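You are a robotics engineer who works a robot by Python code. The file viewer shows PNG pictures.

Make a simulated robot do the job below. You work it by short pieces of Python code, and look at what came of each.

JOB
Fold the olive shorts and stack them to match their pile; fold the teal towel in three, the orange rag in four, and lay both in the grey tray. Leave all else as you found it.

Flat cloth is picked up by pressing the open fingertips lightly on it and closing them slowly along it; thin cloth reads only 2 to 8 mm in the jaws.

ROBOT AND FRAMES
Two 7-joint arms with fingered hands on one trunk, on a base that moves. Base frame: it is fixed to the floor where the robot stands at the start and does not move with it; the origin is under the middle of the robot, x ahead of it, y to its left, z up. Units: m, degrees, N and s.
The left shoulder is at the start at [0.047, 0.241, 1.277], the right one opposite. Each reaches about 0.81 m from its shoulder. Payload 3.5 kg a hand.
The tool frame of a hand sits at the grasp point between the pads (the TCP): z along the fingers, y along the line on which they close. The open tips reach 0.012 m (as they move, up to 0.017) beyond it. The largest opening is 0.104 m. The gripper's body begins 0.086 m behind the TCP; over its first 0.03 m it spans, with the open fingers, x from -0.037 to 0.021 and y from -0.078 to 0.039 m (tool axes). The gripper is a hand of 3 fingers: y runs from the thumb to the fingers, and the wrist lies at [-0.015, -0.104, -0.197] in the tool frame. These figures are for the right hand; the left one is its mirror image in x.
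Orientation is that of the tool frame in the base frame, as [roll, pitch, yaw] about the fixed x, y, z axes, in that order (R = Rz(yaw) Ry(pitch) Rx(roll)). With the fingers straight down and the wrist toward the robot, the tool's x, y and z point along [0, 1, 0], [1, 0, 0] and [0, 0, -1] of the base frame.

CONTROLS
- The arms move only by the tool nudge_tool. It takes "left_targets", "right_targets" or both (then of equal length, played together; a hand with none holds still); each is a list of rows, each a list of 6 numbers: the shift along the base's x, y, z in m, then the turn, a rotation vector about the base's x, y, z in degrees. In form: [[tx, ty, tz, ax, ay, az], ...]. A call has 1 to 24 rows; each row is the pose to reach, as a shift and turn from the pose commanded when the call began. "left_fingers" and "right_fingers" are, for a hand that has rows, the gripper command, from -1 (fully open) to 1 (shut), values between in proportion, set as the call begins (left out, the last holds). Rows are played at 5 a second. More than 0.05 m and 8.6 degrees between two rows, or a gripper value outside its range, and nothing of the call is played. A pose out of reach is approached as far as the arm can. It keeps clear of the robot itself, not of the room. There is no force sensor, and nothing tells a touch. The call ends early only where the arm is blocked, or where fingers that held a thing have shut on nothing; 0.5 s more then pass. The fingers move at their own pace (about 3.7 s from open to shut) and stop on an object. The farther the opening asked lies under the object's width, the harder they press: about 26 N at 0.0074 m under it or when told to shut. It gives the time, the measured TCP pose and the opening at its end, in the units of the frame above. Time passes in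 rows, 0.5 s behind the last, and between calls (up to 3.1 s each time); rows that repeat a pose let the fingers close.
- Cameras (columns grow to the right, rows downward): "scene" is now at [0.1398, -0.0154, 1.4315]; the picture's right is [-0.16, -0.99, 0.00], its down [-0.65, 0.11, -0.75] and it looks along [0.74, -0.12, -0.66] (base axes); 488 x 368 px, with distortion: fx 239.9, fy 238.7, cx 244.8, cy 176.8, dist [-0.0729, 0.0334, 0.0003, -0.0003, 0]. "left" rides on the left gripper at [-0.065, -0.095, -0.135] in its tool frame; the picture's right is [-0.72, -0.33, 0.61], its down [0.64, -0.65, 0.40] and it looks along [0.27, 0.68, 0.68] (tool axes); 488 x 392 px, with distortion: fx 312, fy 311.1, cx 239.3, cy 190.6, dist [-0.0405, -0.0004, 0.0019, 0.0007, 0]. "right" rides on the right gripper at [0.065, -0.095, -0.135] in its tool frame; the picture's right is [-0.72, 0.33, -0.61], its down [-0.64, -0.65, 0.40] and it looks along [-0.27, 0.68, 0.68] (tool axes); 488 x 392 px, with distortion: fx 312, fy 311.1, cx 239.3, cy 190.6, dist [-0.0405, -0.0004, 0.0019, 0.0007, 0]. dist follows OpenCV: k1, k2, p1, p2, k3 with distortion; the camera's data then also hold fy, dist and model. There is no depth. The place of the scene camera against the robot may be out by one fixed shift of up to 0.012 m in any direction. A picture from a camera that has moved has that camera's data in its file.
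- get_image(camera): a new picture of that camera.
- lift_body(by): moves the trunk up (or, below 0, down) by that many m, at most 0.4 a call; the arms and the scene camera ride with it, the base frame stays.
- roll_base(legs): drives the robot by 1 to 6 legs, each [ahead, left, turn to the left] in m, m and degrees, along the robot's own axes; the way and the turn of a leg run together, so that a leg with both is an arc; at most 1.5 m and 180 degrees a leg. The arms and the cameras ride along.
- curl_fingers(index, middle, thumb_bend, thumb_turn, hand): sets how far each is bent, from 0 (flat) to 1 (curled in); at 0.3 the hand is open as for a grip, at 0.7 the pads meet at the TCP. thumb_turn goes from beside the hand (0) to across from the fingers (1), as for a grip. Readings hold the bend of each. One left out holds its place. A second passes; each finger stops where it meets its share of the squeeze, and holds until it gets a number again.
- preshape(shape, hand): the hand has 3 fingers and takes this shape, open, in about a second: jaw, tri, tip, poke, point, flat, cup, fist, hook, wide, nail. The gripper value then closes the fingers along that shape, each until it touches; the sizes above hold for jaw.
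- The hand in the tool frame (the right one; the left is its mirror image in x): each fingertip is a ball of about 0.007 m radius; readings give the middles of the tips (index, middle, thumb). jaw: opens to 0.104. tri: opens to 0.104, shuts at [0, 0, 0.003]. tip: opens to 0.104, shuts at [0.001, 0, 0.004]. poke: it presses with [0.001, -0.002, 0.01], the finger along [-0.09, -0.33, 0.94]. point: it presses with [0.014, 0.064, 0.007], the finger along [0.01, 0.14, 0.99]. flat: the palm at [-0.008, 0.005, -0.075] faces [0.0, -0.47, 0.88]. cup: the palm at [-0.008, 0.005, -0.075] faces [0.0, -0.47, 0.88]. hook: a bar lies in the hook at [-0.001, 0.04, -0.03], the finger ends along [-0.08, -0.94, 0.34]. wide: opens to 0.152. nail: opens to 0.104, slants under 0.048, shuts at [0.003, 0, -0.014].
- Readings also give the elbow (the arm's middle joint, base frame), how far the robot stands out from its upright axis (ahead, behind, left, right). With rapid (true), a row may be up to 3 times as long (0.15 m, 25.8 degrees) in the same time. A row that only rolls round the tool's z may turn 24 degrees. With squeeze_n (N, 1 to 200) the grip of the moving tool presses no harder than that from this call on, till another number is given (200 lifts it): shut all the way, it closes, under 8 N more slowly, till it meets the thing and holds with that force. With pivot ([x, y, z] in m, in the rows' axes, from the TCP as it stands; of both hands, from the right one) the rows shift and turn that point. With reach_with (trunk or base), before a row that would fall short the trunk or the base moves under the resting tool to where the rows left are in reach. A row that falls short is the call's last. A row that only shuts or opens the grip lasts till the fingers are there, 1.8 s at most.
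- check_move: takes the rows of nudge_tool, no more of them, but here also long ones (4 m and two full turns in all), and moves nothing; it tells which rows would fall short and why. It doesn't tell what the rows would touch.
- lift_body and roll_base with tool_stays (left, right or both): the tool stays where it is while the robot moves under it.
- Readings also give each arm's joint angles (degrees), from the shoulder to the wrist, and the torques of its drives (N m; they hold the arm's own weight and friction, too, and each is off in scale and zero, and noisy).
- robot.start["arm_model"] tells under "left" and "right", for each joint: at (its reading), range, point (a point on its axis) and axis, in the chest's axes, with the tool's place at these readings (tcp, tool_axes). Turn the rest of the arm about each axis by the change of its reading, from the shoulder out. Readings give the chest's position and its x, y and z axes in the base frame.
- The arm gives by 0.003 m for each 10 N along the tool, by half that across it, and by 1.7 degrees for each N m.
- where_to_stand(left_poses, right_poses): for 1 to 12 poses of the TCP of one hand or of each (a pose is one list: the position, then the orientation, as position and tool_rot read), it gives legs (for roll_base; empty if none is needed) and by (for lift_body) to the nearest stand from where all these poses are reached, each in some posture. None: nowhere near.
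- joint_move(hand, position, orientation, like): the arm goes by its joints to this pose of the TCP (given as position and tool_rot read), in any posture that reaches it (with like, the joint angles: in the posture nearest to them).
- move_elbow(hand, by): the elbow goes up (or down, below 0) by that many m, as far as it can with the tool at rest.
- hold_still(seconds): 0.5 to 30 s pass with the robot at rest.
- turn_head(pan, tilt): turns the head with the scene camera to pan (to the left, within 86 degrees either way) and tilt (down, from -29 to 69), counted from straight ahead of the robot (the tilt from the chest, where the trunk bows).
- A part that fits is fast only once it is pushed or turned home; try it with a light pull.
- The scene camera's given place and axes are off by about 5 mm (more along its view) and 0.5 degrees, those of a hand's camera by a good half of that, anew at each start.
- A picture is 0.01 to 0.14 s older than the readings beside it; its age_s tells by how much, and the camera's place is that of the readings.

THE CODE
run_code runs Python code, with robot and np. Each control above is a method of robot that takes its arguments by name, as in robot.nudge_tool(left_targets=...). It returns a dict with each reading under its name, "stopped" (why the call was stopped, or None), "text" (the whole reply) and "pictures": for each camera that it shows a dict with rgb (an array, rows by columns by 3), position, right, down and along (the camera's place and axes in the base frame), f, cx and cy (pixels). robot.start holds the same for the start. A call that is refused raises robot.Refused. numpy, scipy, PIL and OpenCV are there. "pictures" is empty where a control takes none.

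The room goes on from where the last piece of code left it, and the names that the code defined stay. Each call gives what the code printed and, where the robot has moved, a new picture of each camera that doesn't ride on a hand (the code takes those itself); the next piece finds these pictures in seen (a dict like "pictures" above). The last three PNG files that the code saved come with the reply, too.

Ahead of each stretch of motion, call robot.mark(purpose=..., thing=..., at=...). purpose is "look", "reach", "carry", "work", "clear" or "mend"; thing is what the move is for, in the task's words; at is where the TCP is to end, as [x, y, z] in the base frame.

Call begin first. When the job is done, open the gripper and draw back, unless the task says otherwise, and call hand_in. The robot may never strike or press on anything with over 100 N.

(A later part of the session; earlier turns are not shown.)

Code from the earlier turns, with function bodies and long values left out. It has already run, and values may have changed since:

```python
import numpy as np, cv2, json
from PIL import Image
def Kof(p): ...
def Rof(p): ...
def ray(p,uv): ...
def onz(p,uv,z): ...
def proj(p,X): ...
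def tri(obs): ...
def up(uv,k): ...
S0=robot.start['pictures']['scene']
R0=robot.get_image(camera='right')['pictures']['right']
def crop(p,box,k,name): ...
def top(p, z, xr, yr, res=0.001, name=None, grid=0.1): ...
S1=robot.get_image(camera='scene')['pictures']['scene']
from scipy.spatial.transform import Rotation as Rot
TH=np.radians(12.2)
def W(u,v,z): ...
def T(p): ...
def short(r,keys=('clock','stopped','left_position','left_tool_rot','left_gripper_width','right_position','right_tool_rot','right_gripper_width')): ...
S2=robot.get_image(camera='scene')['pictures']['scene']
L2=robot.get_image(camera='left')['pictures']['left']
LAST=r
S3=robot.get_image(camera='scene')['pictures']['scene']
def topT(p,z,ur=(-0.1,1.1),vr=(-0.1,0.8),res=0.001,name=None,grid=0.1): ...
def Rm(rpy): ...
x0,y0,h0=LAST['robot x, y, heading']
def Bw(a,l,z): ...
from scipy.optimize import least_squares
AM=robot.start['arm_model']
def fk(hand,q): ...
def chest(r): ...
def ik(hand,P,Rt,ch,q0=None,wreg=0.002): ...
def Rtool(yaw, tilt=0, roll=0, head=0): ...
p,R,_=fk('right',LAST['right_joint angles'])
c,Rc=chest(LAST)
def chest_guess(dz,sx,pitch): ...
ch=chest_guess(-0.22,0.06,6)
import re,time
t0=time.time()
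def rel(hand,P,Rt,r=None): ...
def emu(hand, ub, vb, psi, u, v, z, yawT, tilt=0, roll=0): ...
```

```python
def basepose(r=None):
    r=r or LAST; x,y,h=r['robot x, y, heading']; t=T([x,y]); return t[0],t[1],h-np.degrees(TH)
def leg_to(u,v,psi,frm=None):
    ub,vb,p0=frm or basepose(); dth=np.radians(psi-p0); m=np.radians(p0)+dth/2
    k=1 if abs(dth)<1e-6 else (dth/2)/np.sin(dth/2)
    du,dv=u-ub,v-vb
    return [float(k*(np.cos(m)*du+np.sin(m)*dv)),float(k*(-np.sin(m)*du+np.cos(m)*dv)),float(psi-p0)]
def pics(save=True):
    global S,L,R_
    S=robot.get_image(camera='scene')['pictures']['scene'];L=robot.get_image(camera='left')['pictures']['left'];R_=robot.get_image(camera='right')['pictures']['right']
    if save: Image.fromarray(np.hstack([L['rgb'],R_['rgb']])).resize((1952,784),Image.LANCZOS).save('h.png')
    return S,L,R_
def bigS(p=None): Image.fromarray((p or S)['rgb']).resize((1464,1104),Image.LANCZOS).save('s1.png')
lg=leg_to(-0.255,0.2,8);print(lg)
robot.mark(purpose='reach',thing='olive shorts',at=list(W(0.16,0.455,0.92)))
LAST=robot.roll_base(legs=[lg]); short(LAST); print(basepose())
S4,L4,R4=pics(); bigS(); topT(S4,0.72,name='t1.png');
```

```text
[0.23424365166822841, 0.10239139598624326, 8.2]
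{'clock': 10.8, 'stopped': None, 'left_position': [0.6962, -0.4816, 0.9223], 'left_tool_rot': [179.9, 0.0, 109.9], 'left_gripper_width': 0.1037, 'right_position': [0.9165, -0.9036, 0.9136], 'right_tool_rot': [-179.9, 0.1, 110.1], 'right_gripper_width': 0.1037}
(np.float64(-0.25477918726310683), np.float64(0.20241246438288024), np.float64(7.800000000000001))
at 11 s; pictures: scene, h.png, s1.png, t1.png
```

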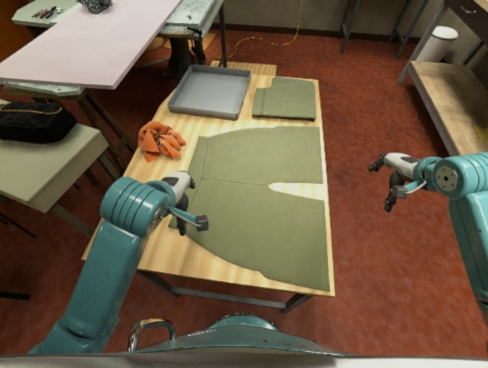

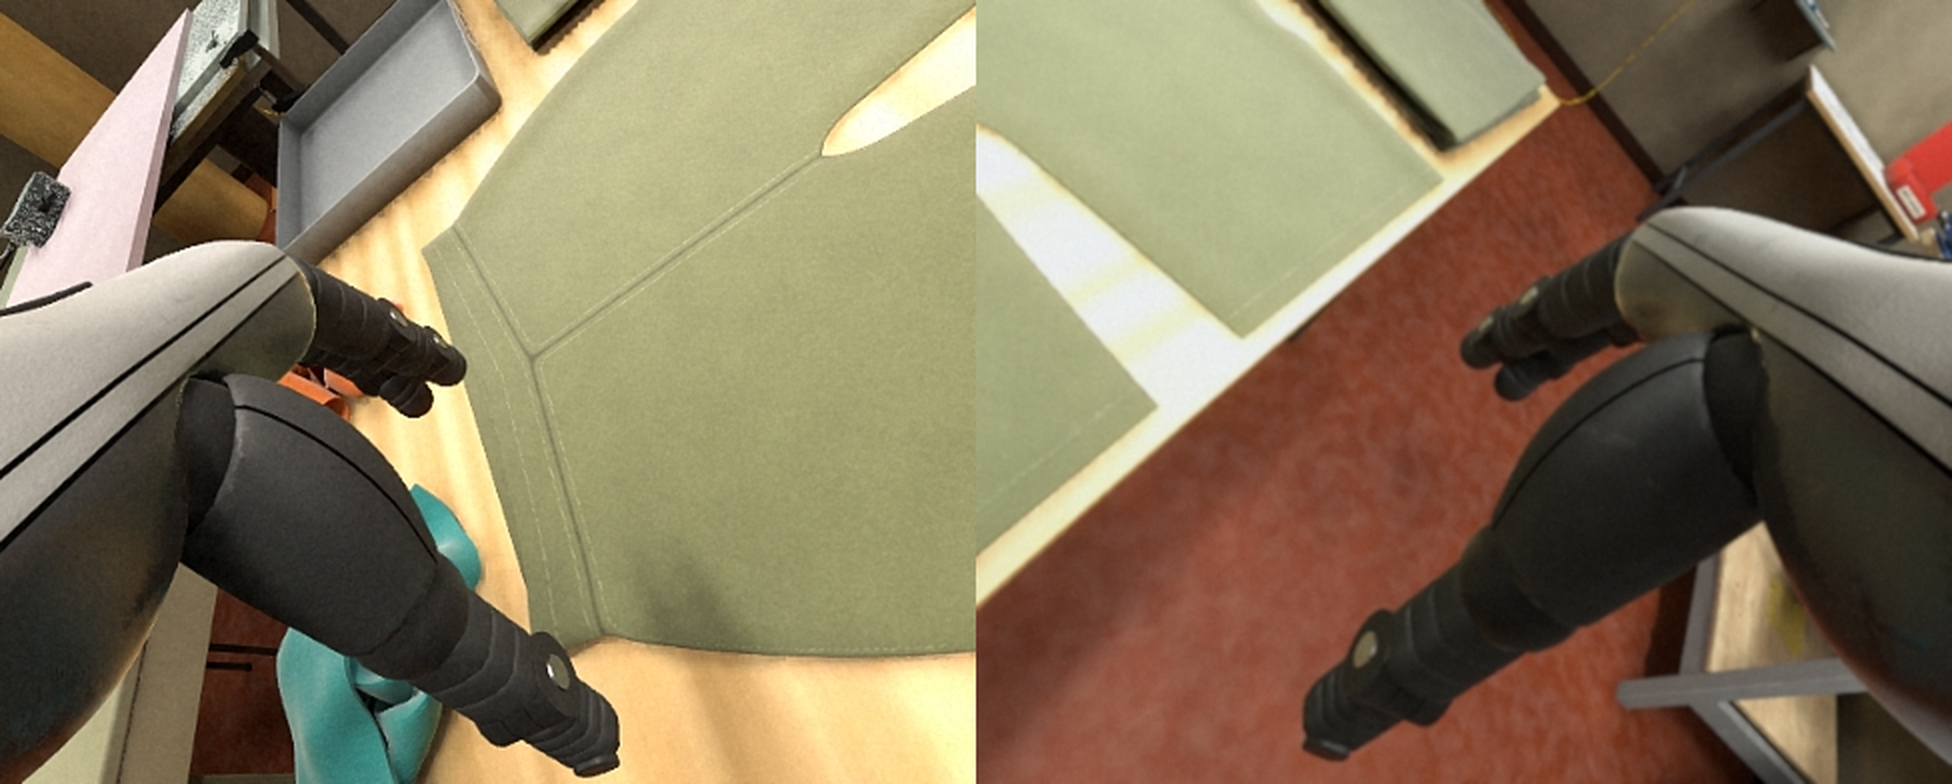

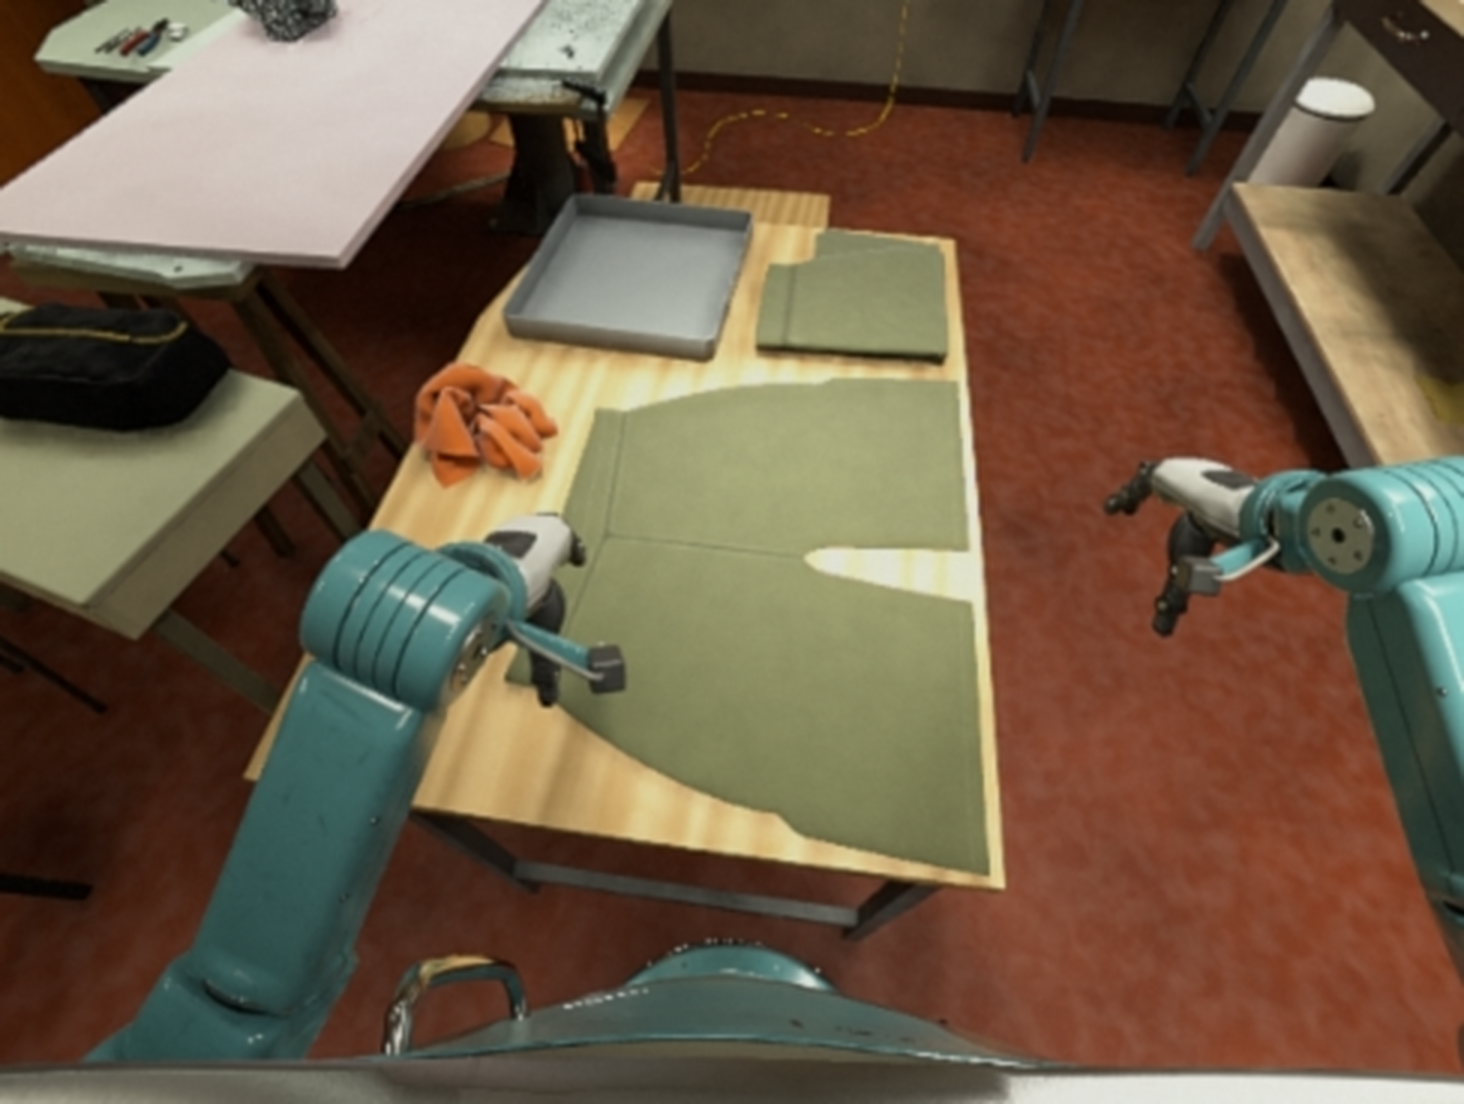

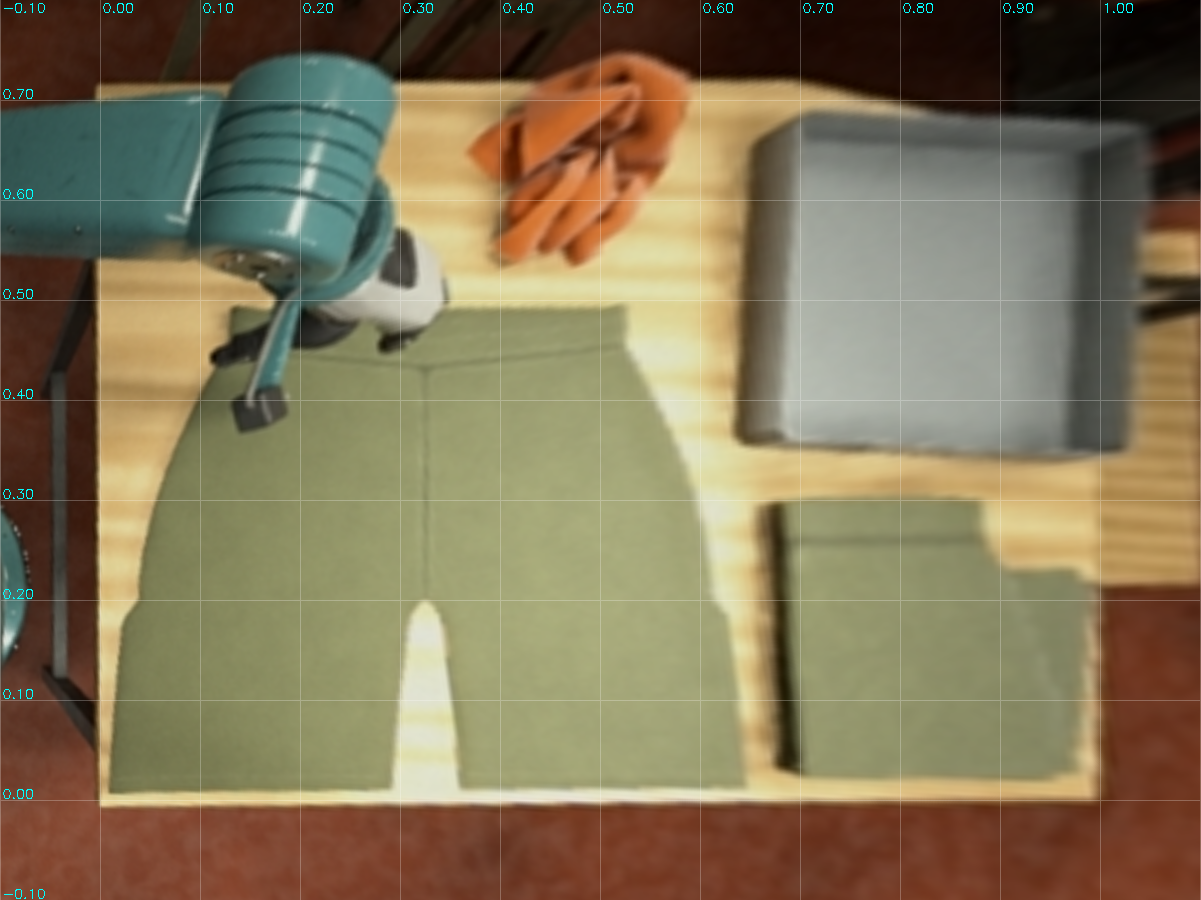

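```python
obs={
'crotch':[(S0,'s',(200+846/6-.5,90+457/6-.5)),(S1,'s',(886/6-.5,110+320/6-.5)),(S3,'s',up((644,412),3)),(S4,'s',up((804,558),3)),(L2,'l',up((472,207),2)),(L4,'l',up((822,155),2))],
'hin':[(S2,'s',up((159,824),3)),(S3,'s',up((789,431),3)),(S4,'s',up((972,603),3)),(L2,'l',up((643,68),2)),(R4,'r',up((182,405),2))],
'hif':[(S2,'s',up((121,792),3)),(S3,'s',up((783,393),3)),(S4,'s',up((967,550),3)),(L2,'l',up((606,45),2)),(R4,'r',up((267,339),2))],
'hof':[(S3,'s',up((774,267),3)),(S4,'s',up((957,381),3)),(R4,'r',up((467,181),2))],
'hon':[(S2,'s',up((338,980),3)),(S3,'s',up((799,619),3)),(S4,'s',up((989,876),3)),(L2,'l',up((918,221),2))],
'wf':[(S0,'s',(200+415/6-.5,90+398/6-.5)),(S1,'s',(402/6-.5,110+514/6-.5)),(S3,'s',up((458,319),3)),(S4,'s',up((596,408),3)),(L4,'l',up((422,249),2)),(R0,'r',up((514,91),2))],
'wc':[(S3,'s',up((472,412),3)),(S4,'s',up((608,536),3)),(L4,'l',up((532,357),2)),(S0,'s',(200+605/6-.5,90+527/6-.5)),(S1,'s',(697/6-.5,110+517/6-.5)),(R0,'r',up((532,227),2))],
'tA':[(S0,'s',up((831,789),3)),(S1,'s',up((424,864),3)),(S3,'s',up((162,632),3)),(S4,'s',up((246,775),3)),(R0,'r',up((36,315),2))],
'tB':[(S1,'s',up((679,457),3)),(S2,'s',up((359,971),3)),(S3,'s',up((817,632),3)),(S4,'s',up((1004,887),3)),(L2,'l',up((954,216),2)),(R0,'r',up((822,686),2))],
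'tC':[(S0,'s',(200+612/6-.5,90+82/6-.5)),(S1,'s',up((224,369),3)),(S3,'s',up((776,159),3)),(S4,'s',up((955,240),3))]}
names=list(obs)
def corr(p,e):
    q=dict(p); R=Rof(p); R2=Rot.from_rotvec(e[3:]).as_matrix()@R
    q['position']=np.array(p['position'])+R.T@e[:3]; q['right'],q['down'],q['along']=R2; return q
def tipw(r,hand,i): return np.array(r[hand+'_position'])+Rm(r[hand+'_tool_rot'])@np.array(r[hand+'_fingertips'][i])
known=[(S4,'s',up((1163,626),3),tipw(LAST,'right',2)),(S4,'s',up((546,698),3),tipw(LAST,'left',2)),(S4,'s',up((1112,506),3),tipw(LAST,'right',0)),
 (L4,'l',up((449,368),2),tipw(LAST,'left',0)),(L4,'l',up((416,400),2),tipw(LAST,'left',1)),(R4,'r',up((1478-976,351),2),tipw(LAST,'right',0)),(R4,'r',up((1511-976,384),2),tipw(LAST,'right',1))]
for p,c,uv,X in known: print(c,np.round(uv,1),proj(p,X).round(1))
def bres(x):
    E={'s':x[0:6],'l':x[6:12],'r':x[12:18]}; zt=x[18]; dz=x[19]; P=x[20:].reshape(-1,2); res=[]
    for n,xy in zip(names,P):
        X=np.r_[xy,zt+(0 if n[0]=='t' else dz)]
        for p,c,uv in obs[n]: res+=list((proj(corr(p,E[c]),X)[0]-uv)/0.7)
    for p,c,uv,X in known: res+=list((proj(corr(p,E[c]),X)[0]-uv)/(1.2 if c=='s' else 3))
    res+=list(E['s']/np.r_[[.008]*3,[.008]*3])+list(E['l']/np.r_[[.003]*3,[.005]*3])+list(E['r']/np.r_[[.003]*3,[.005]*3])+[(dz-0.003)/0.002]
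    return np.array(res)
x=np.r_[np.zeros(18),0.72,0.003,np.concatenate([onz(obs[n][0][0],obs[n][0][2],0.72)[:2] for n in names])]
sol=least_squares(bres,x,x_scale=0.01,loss='soft_l1'); x=sol.x
cov=np.linalg.inv(sol.jac.T@sol.jac)
print(x[:18].reshape(3,6).round(4),x[18:20],np.sqrt(cov[18,18]),np.sqrt(np.mean(bres(x)**2)))
for n,xy in zip(names,x[20:].reshape(-1,2)): print(n,T(xy).round(4))
CE={'scene':x[0:6],'left':x[6:12],'right':x[12:18]}
```

```text
s [387.3 208.3] [[388.5 204.8]]
s [181.7 232.3] [[186.3 228.9]]
s [370.3 168.3] [[371.7 166.6]]
l [224.2 183.8] [[228.9 182.3]]
l [207.8 199.8] [[211.8 197.1]]
r [250.8 175.2] [[249.9 182.4]]
r [267.2 191.8] [[265.9 196.1]]
[[ 0.0034 -0.0068 -0.001   0.0014  0.0019  0.0034]
 [ 0.0019  0.0005 -0.0006  0.0087 -0.0034  0.0004]
 [-0.0011  0.0023 -0.004   0.0049 -0.0005 -0.0088]] [0.72203383 0.00403862] 0.002288399128167792 0.9102549312707756
crotch [0.3258 0.1984]
hin [0.2947 0.0097]
hif [0.3635 0.0096]
hof [0.6481 0.0112]
hon [0.0144 0.0054]
wf [0.5242 0.4888]
wc [0.3262 0.4265]
tA [-0.002   0.7109]
tB [ 0.0061 -0.0085]
tC [ 1.0019e+00 -4.0000e-04]
at 11 s; pictures: none, as the robot has not moved
```

```python
ZT=0.722
HD=np.degrees(TH)
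def RT(yaw,tilt=0,roll=0): return Rtool(yaw,tilt,roll,head=HD)   # yaw from +u
def pics(save=True):
    global S,L,R_
    S,L,R_=[corr(robot.get_image(camera=c)['pictures'][c],CE[c]) for c in ('scene','left','right')]
    if save: Image.fromarray(np.hstack([L['rgb'],R_['rgb']])).resize((1952,784),Image.LANCZOS).save('h.png')
    return S,L,R_
CMD={}
def sync(hands=('left','right')):
    for h in hands: CMD[h]=(np.array(LAST[h+'_position']),Rm(LAST[h+'_tool_rot']))
sync()
def g(w): return float(np.clip(1-2*w/0.104,-1,1))
from scipy.spatial.transform import Slerp
from scipy.interpolate import PchipInterpolator
def curve(hand,wps):
    # wps: list of (P,R or None); equal parameter spacing
    Ps=[CMD[hand][0]];Rs=[CMD[hand][1]]
    for P,R in wps: Ps.append(np.array(P,float)); Rs.append(Rs[-1] if R is None else R)
    return np.array(Ps),Rot.from_matrix(np.array(Rs))
def mkrows(left=None,right=None,step=0.04,astep=7.0,n=None,hold=0,ease=True):
    hs={h:curve(h,w) for h,w in (('left',left),('right',right)) if w}
    k=len(next(iter(hs.values()))[0])
    seg=np.zeros(k-1)
    for Ps,Rs in hs.values():
        assert len(Ps)==k
        seg=np.maximum(seg,np.maximum(np.linalg.norm(np.diff(Ps,axis=0),axis=1)/step,np.degrees((Rs[1:]*Rs[:-1].inv()).magnitude())/astep))
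    seg=np.maximum(seg,1e-3); t=np.r_[0,np.cumsum(seg)]
    N=n or max(1,int(np.ceil(t[-1]*(1.2 if ease else 1))))
    while True:
        s=np.arange(1,N+1)/N
        if ease and N>3:
            w=np.ones(N); w[0]=.55; w[-1]=.4; w[-2]=.75; s=np.cumsum(w)/w.sum()
        s=np.clip(s*t[-1],0,t[-1]); out={};ok=True
        for h,(Ps,Rs) in hs.items():
            P=PchipInterpolator(t,Ps)(s); R=Slerp(t,Rs)(s)
            rows=np.c_[P-Ps[0],(R*Rs[0].inv()).as_rotvec(degrees=True)]
            PP=np.vstack([Ps[0],P]); RR=Rot.concatenate([Rs[0],R])
            if np.linalg.norm(np.diff(PP,axis=0),axis=1).max()>0.049 or np.degrees((RR[1:]*RR[:-1].inv()).magnitude()).max()>8.4: ok=False
            out[h]=[list(map(float,r)) for r in rows]+[list(map(float,rows[-1]))]*hold
        if ok: return out
        N+=1
def state(r=None):
    r=r or LAST
    print('t',r['clock'],'stopped',r['stopped'])
    for h in('left','right'):
        P=np.array(r[h+'_position']); print(h,'T',T(P).round(4),'err',((P-CMD[h][0])*1000).round(1),'rot',r[h+'_tool_rot'],'w',r[h+'_gripper_width'],'q',r[h+'_joint angles'])
def play(rows,lf=None,rf=None,quiet=False,**kw):
    global LAST
    a={h+'_targets':v for h,v in rows.items()}
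    if lf is not None:a['left_fingers']=lf
    if rf is not None:a['right_fingers']=rf
    r=robot.nudge_tool(**a,**kw); LAST=r
    for h,v in rows.items():
        CMD[h]=(CMD[h][0]+np.array(v[-1][:3]),Rot.from_rotvec(v[-1][3:],degrees=True).as_matrix()@CMD[h][1])
    if r['stopped'] or 'short' in r['text']: print('!!',r['text'][:600])
    if not quiet: state()
    return r
def chk(rows):
    t=robot.check_move(**{h+'_targets':v for h,v in rows.items()})['text']; print(len(next(iter(rows.values()))),'rows:',t[:700]); return t
def move(left=None,right=None,lf=None,rf=None,step=0.04,astep=7.0,n=None,hold=0,ease=True,check=True,**kw):
    rows=mkrows(left,right,step,astep,n,hold,ease)
    if check:
        t=robot.check_move(**{h+'_targets':v for h,v in rows.items()})['text']
        if 'fall short' in t: print('NOT PLAYED',t); return None
    return play(rows,lf,rf,**kw)
GL=(0.165,0.463); GR=(0.052,0.040)
rows=mkrows(left=[(W(0.16,0.45,0.81),RT(0)),(W(*GL,ZT+0.035),None)],right=[(W(0.065,0.035,0.82),RT(10)),(W(*GR,ZT+0.035),None)])
chk(rows);
```

```text
10 rows: every row is in reach
left fingertips at the last pose, as now bent (base frame): [[0.785, -0.383, 0.754], [0.782, -0.366, 0.753], [0.669, -0.401, 0.755]]
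right fingertips at the last pose, as now bent (base frame): [[0.757, -0.799, 0.754], [0.764, -0.814, 0.753], [0.651, -0.849, 0.755]]
at 11 s; pictures: scene
```

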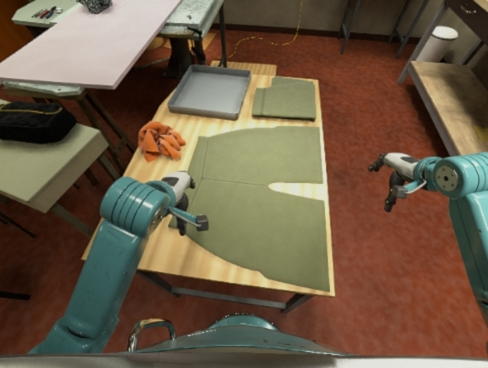

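```python
robot.mark(purpose='reach',thing='olive shorts: waist and hem corners of the near side',at=list(W(*GR,ZT+0.012)))
play(rows,lf=g(0.04),rf=g(0.04))
for h in('left','right'): print(LAST[h+'_fingertips'],LAST[h+'_bend'],LAST[h+'_joint torques'])
S5,L5,R5=pics()
a=topT(L5,ZT+0.004,(0.05,0.35),(0.3,0.6),0.0005,grid=0.05); b=topT(R5,ZT+0.004,(-0.05,0.25),(-0.1,0.2),0.0005,grid=0.05)
Image.fromarray(np.hstack([a,b])).save('t1.png')
```

```text
t 13.3 stopped None
left T [0.1647 0.4626 0.7576] err [-0.2 -0.4  0.6] rot [-179.8, 0.2, 102.3] w 0.0398 q [6.9, 18.3, -21.4, 93.0, 8.1, -52.9, 16.9]
right T [0.0519 0.04   0.7574] err [-0.1  0.   0.4] rot [179.8, 0.0, 112.2] w 0.0397 q [-27.5, 13.2, -13.8, 118.1, -9.3, -48.7, 21.6]
[[-0.006, 0.0272, 0.0038], [0.0108, 0.0268, 0.0037], [0.0004, -0.0283, 0.0032]] [0.55, 0.54, 0.55, 1.0] [6.34, 2.36, 2.34, 4.97, -0.3, 0.63, 0.02]
[[0.0059, 0.0268, 0.0046], [-0.0111, 0.0269, 0.0039], [-0.0004, -0.0278, 0.0028]] [0.55, 0.55, 0.55, 1.0] [-0.55, 0.74, 0.81, 6.34, -0.03, 0.38, 0.04]
Traceback (most recent call last):
  File "code17", line 7, in <module>
    Image.fromarray(np.hstack([a,b])).save('t1.png')
                    ~~~~~~~~~^^^^^^^
ValueError: all the input array dimensions except for the concatenation axis must match exactly, but along dimension 0, the array at index 0 has size 600 and the array at index 1 has size 601
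at 13 s; pictures: scene, h.png
```

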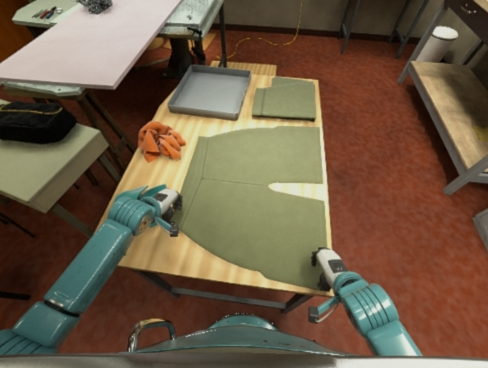

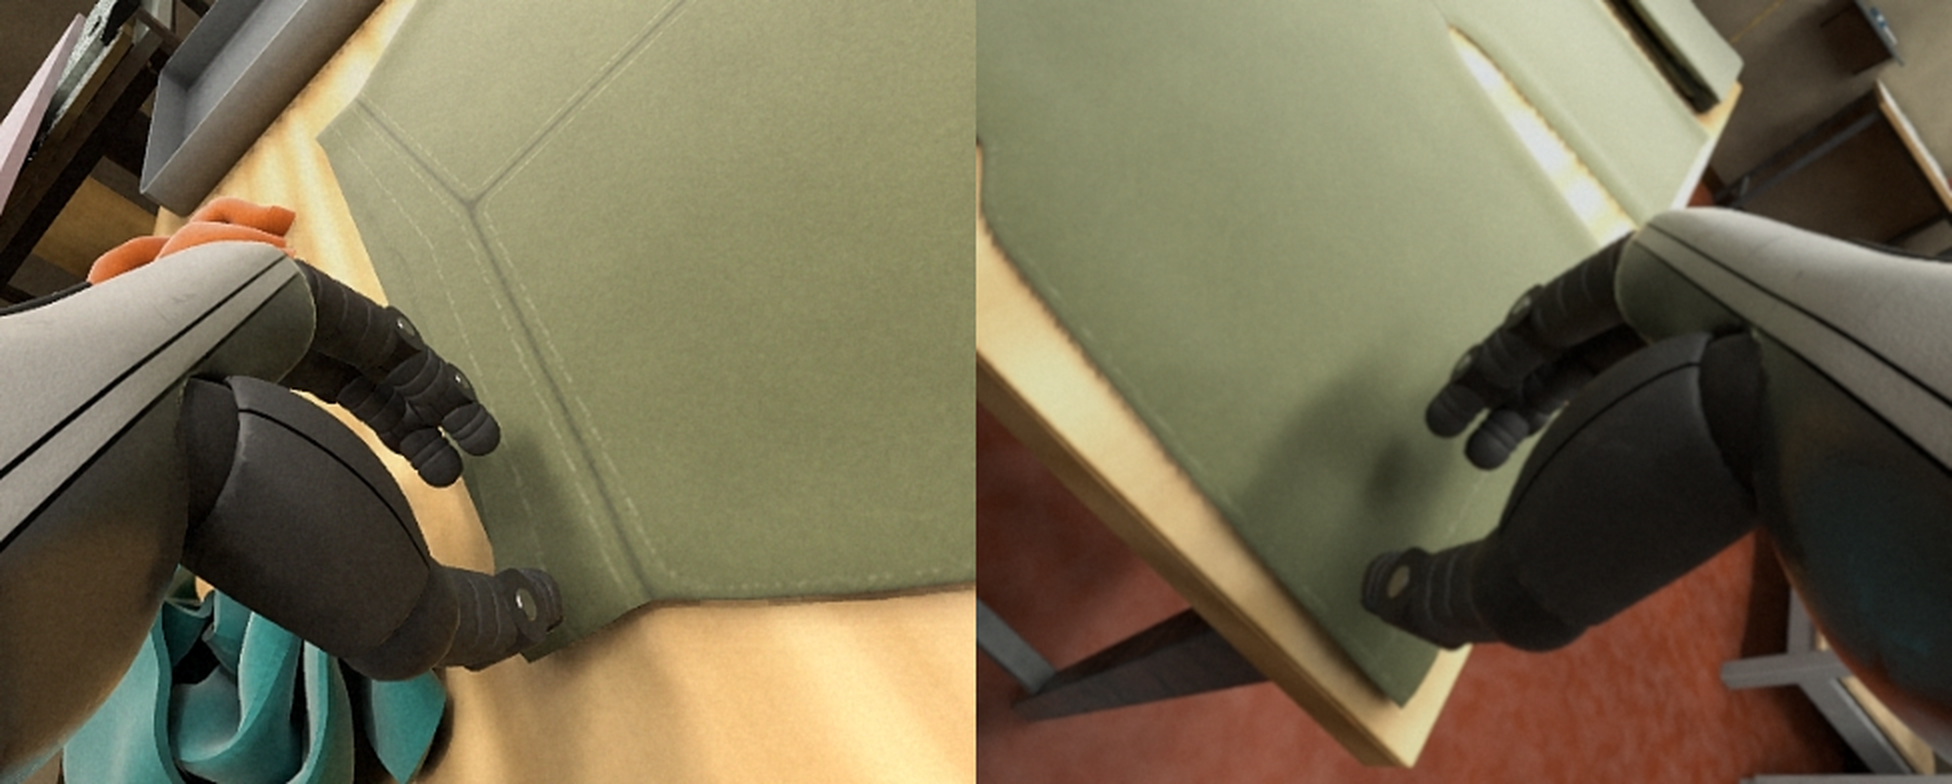

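```python
def side(*ims,name='t1.png'):
    h=min(i.shape[0] for i in ims); Image.fromarray(np.hstack([i[:h] for i in ims])).save(name)
side(a,b)
cS=lambda p:corr(p,CE['scene']); cL=lambda p:corr(p,CE['left']); cR=lambda p:corr(p,CE['right'])
for n,o in [('wc',[(cL(L4),up((532,357),2)),(L5,up((472,206),2))]),('wseam',[(cL(L4),up((603,634),2)),(L5,up((651,601),2))]),
  ('hon',[(cL(L2),up((918,221),2)),(R5,up((1402-976,705),2)),(cS(S4),up((989,876),3))]),('tB',[(cL(L2),up((954,216),2)),(R5,up((1413-976,766),2)),(cS(S4),up((1004,887),3))])]:
    X,e=tri(o);print(n,T(X).round(4),e)
print(T(onz(L5,up((529,661),2),ZT+0.004)),T(onz(R5,up((1402-976,705),2),ZT+0.004)))
```

```text
wc [0.3282 0.4265 0.7238] [0.0004, 0.0004]
wseam [0.127  0.4455 0.729 ] [0.0003, 0.0003]
hon [0.0111 0.0067 0.7329] [0.0009, 0.0015, 0.0009]
tB [ 0.004  -0.008   0.7267] [0.0015, 0.0022, 0.0015]
[0.1329754  0.48772447 0.726     ] [0.01347258 0.0016892  0.726     ]
at 13 s; pictures: t1.png
```

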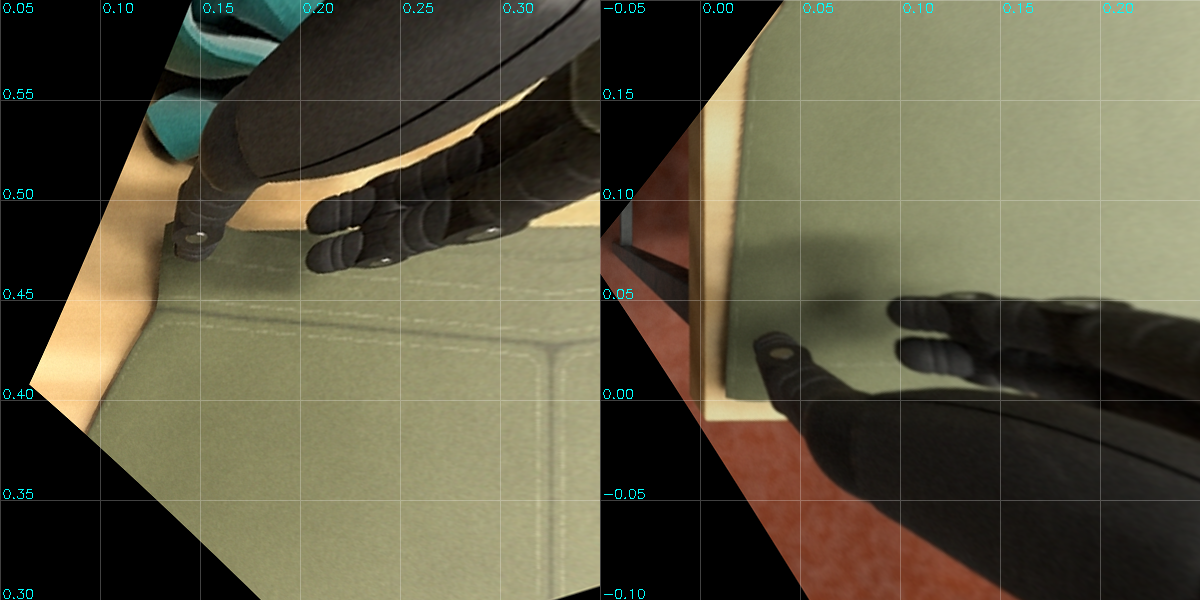

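```python
def tq():
    for h in('left','right'): print(h,LAST[h+'_fingertips'],LAST[h+'_bend'],LAST[h+'_joint torques'])
GL=(0.167,0.463)
move(left=[(W(*GL,0.735),None)],right=[(W(*GR,0.735),None)],n=4); tq(); pics();
```

```text
t 14.6 stopped None
left T [0.1672 0.4629 0.7362] err [ 0.2 -0.   1.2] rot [-179.9, 0.1, 102.3] w 0.04 q [7.7, 17.2, -21.9, 87.5, 7.5, -48.6, 16.5]
right T [0.0519 0.04   0.7354] err [-0.1  0.   0.4] rot [179.8, 0.0, 112.2] w 0.0397 q [-26.6, 12.4, -13.8, 112.9, -10.0, -44.5, 22.0]
left [[-0.006, 0.0272, 0.0038], [0.0108, 0.0268, 0.0037], [0.0004, -0.0283, 0.0032]] [0.55, 0.54, 0.55, 1.0] [6.51, 1.35, 2.0, 3.95, -0.27, 0.66, -0.03]
right [[0.0059, 0.0268, 0.0046], [-0.0111, 0.0269, 0.0039], [-0.0004, -0.0278, 0.0028]] [0.55, 0.55, 0.55, 1.0] [-0.22, 0.21, 0.54, 6.05, -0.08, 0.34, 0.04]
at 15 s; pictures: scene, h.png
```

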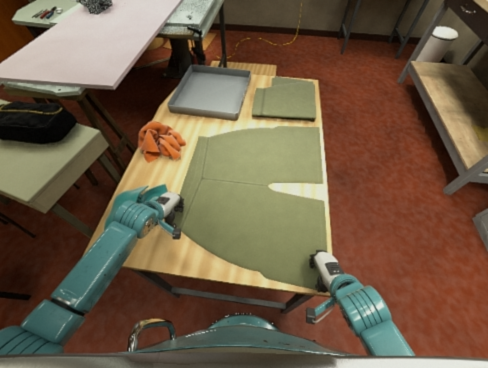

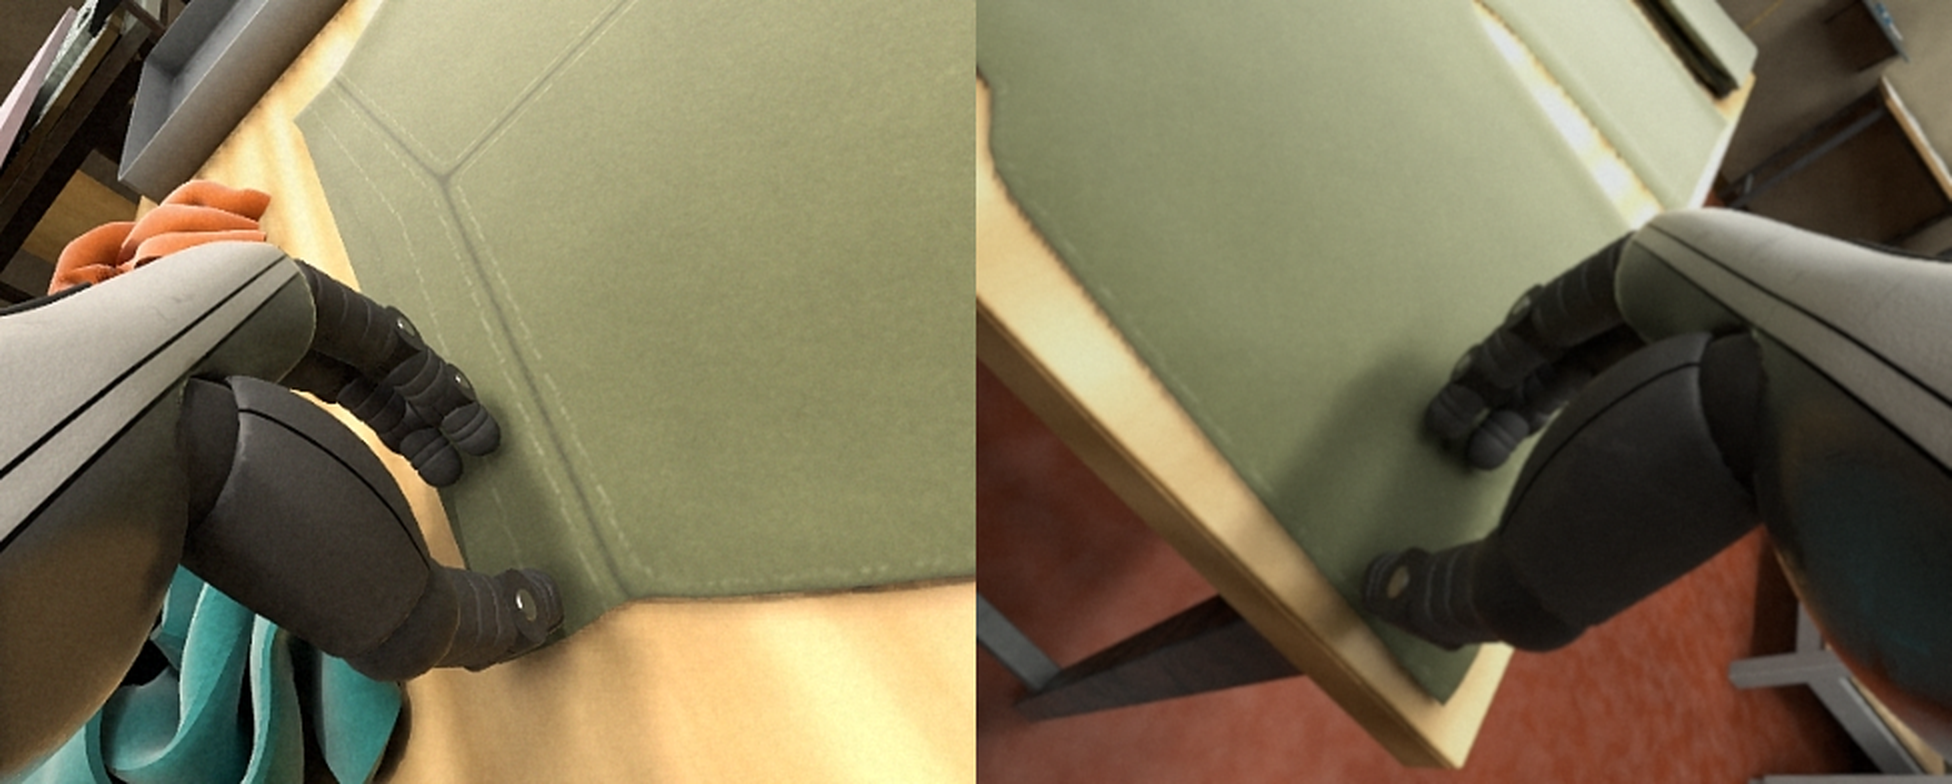

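```python
move(left=[(W(*GL,0.732),None)],right=[(W(*GR,0.732),None)],n=1); tq(); pics();
```

```text
t 15.3 stopped None
left T [0.1679 0.4629 0.735 ] err [0.9 0.1 3. ] rot [179.8, 0.1, 102.3] w 0.0395 q [7.8, 17.1, -21.9, 87.1, 7.4, -48.0, 16.5]
right T [0.052  0.0401 0.7333] err [-0.1  0.1  1.3] rot [179.7, 0.0, 112.2] w 0.0398 q [-26.5, 12.3, -13.8, 112.4, -10.2, -44.0, 22.1]
left [[-0.006, 0.0256, 0.0037], [0.0108, 0.0268, 0.0037], [0.0004, -0.0283, 0.0032]] [0.55, 0.55, 0.54, 1.0] [5.01, 1.56, 1.39, 3.14, -0.16, 0.19, -0.06]
right [[0.0059, 0.0268, 0.0046], [-0.0111, 0.0269, 0.0039], [-0.0004, -0.0278, 0.0028]] [0.55, 0.55, 0.55, 1.0] [-0.94, 0.28, 0.38, 5.05, -0.05, 0.19, 0.03]
at 15 s; pictures: scene, h.png
```

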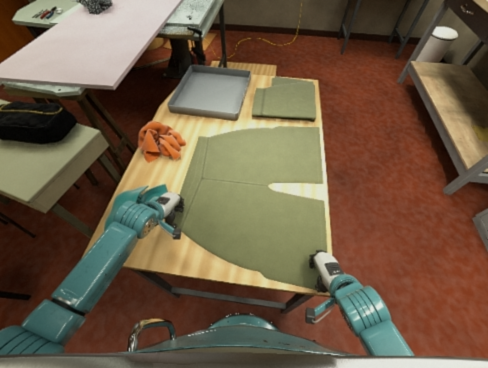

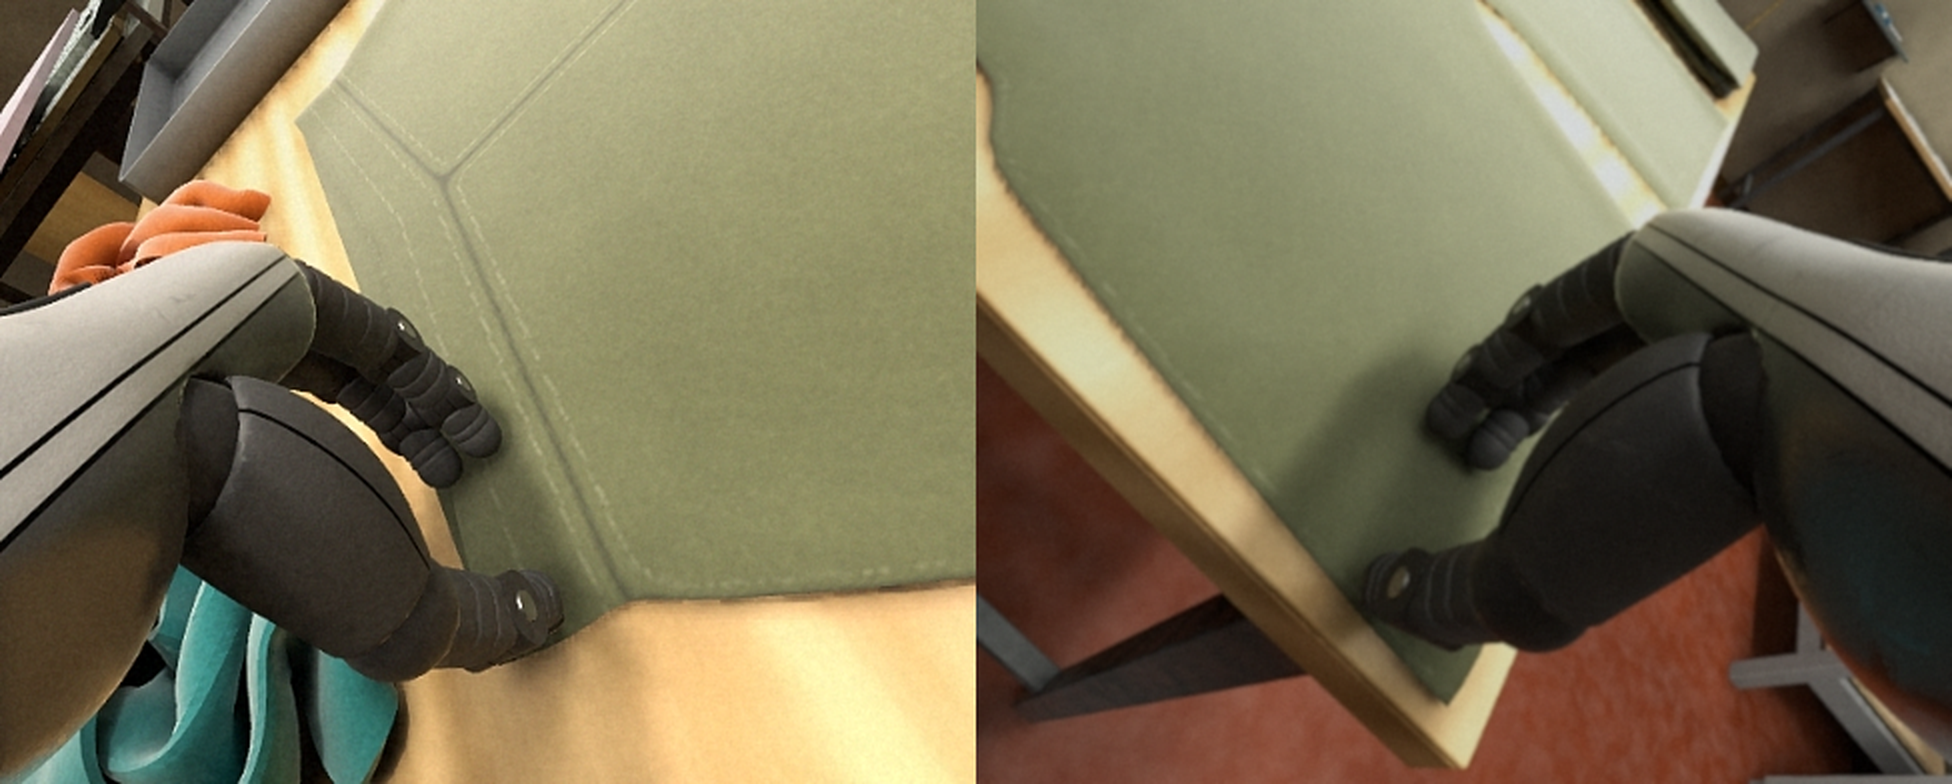

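```python
robot.mark(purpose='reach',thing='olive shorts: pinch the corners',at=list(W(GR[0]+0.014,GR[1]+0.002,0.732)))
move(left=[(W(GL[0]+0.014,GL[1],0.7325),None)],right=[(W(GR[0]+0.014,GR[1]+0.0025,0.731),None)],n=7,ease=False,hold=3,lf=1,rf=1); tq(); pics();
```

```text
t 17.8 stopped None
left T [0.1811 0.4618 0.736 ] err [ 0.3 -1.2  3.5] rot [-180.0, 0.3, 102.2] w 0.0 q [10.4, 16.3, -22.3, 84.3, 8.1, -48.1, 15.9]
right T [0.067  0.0439 0.734 ] err [0.7 1.6 3. ] rot [179.5, -0.1, 112.3] w 0.0 q [-23.7, 12.1, -14.1, 111.0, -9.3, -45.1, 21.6]
left [[-0.0075, 0.001, 0.004], [0.0089, 0.0039, 0.0038], [0.0004, -0.014, 0.0038]] [0.71, 0.71, 0.68, 1.0] [5.27, 2.44, 1.73, 2.19, -0.43, 0.01, -0.1]
right [[0.0049, 0.0046, 0.0041], [-0.0123, 0.0028, 0.004], [-0.0004, -0.0099, 0.0031]] [0.7, 0.71, 0.69, 1.0] [-1.71, 0.7, 0.91, 2.67, -0.17, -0.4, -0.03]
at 18 s; pictures: scene, h.png
```

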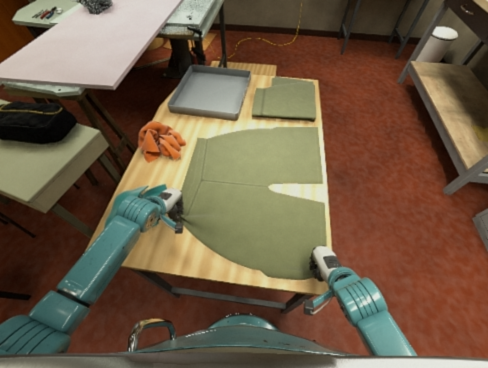

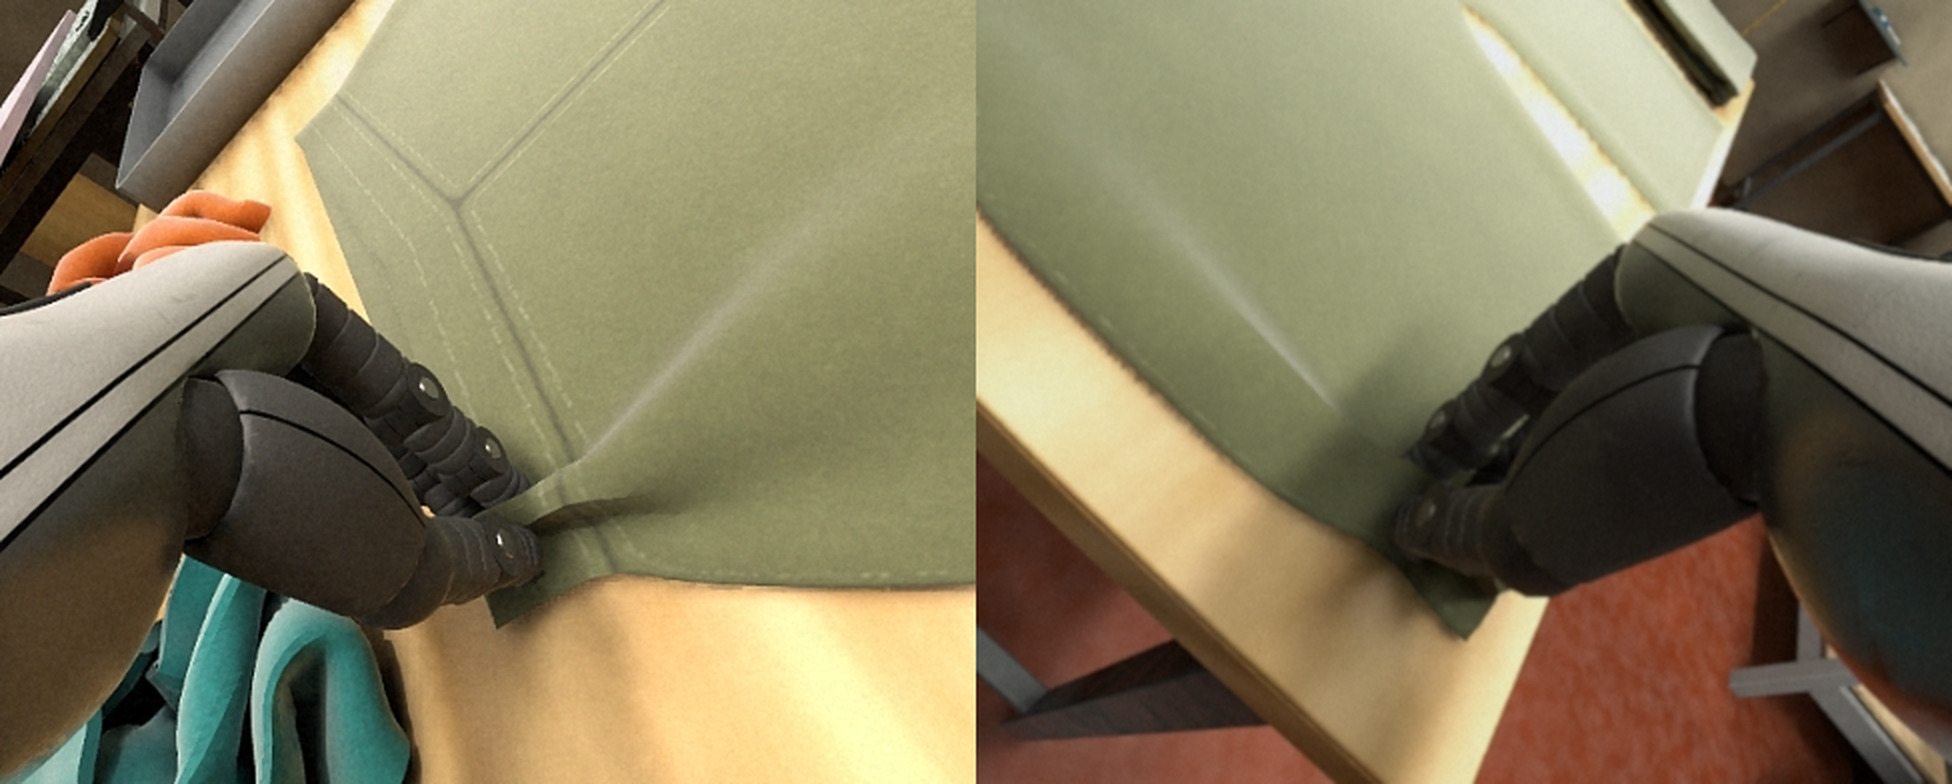

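```python
UC=0.326
def arcL(th): 
    th=np.radians(th); return W(UC-0.145*np.cos(th)-0.012*th/np.pi,GL[1]-0.001,0.736+0.128*np.sin(th))
def arcR(th):
    th=np.radians(th); return W(UC-0.260*np.cos(th)-0.012*th/np.pi,0.043,0.734+0.232*np.sin(th))
ths=[15,35,55,75,95]
rows=mkrows(left=[(arcL(t),RT(0)) for t in ths],right=[(arcR(t),RT(10-10*t/95)) for t in ths],step=0.033)
t=chk(rows)
chg=chest_guess(-0.31,0.15,20)
ub,vb,ps=basepose()
def inbase(P):
    x,y,h=LAST['robot x, y, heading']; return Rot.from_euler('z',-h,degrees=True).apply(np.array(P)-[x,y,0])
for th,tl,tr in [(95,0,0),(120,0,0),(150,-15,-5),(170,-30,-10)]:
    print(th,ik('left',inbase(arcL(th)),Rtool(-ps,tl),chg)[:2],ik('right',inbase(arcR(th)),Rtool(-ps,tr),chg)[:2])
if 'fall short' not in t:
    robot.mark(purpose='work',thing='olive shorts: fold leg onto leg',at=list(arcR(175)))
    play(rows); pics(); bigS()
```

```text
15 rows: every row is in reach
left fingertips at the last pose, as now bent (base frame): [[0.893, -0.361, 0.86], [0.892, -0.345, 0.86], [0.877, -0.358, 0.86]]
right fingertips at the last pose, as now bent (base frame): [[0.991, -0.755, 0.961], [0.994, -0.774, 0.961], [0.979, -0.764, 0.962]]
95 (array([  82.,   26.,  -30.,  110.,   42., -113.,   35.]), 0.0) (array([ 113.,   46.,  -52.,  112.,   69., -113.,   60.]), 0.0)
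120 (array([  78.,    9.,  -17.,   95.,   20., -111.,   15.]), 0.0) (array([  97.,   28.,  -31.,   89.,   39., -113.,   34.]), 0.0)
150 (array([  89.,    2.,  -17.,   58.,   17., -103.,    7.]), 0.0) (array([ 94.,  10., -14.,  56.,  13., -97.,  12.]), 0.0)
170 (array([107.,  -4., -23.,  11.,  23., -87.,   1.]), 0.0102) (array([101.,   6., -13.,  25.,  11., -78.,   7.]), 0.0)
t 21.4 stopped None
left T [0.3321 0.4617 0.864 ] err [-0.2 -0.4  0.5] rot [-179.8, 0.1, 102.3] w 0.0 q [41.2, 11.6, -26.4, 66.8, 16.9, -60.8, 12.8]
right T [0.3423 0.043  0.965 ] err [-0.   0.  -0.1] rot [-179.7, -0.2, 102.4] w 0.0 q [34.8, 12.3, -12.8, 95.8, 6.2, -88.1, 20.2]
at 22 s; pictures: scene, h.png, s1.png
```

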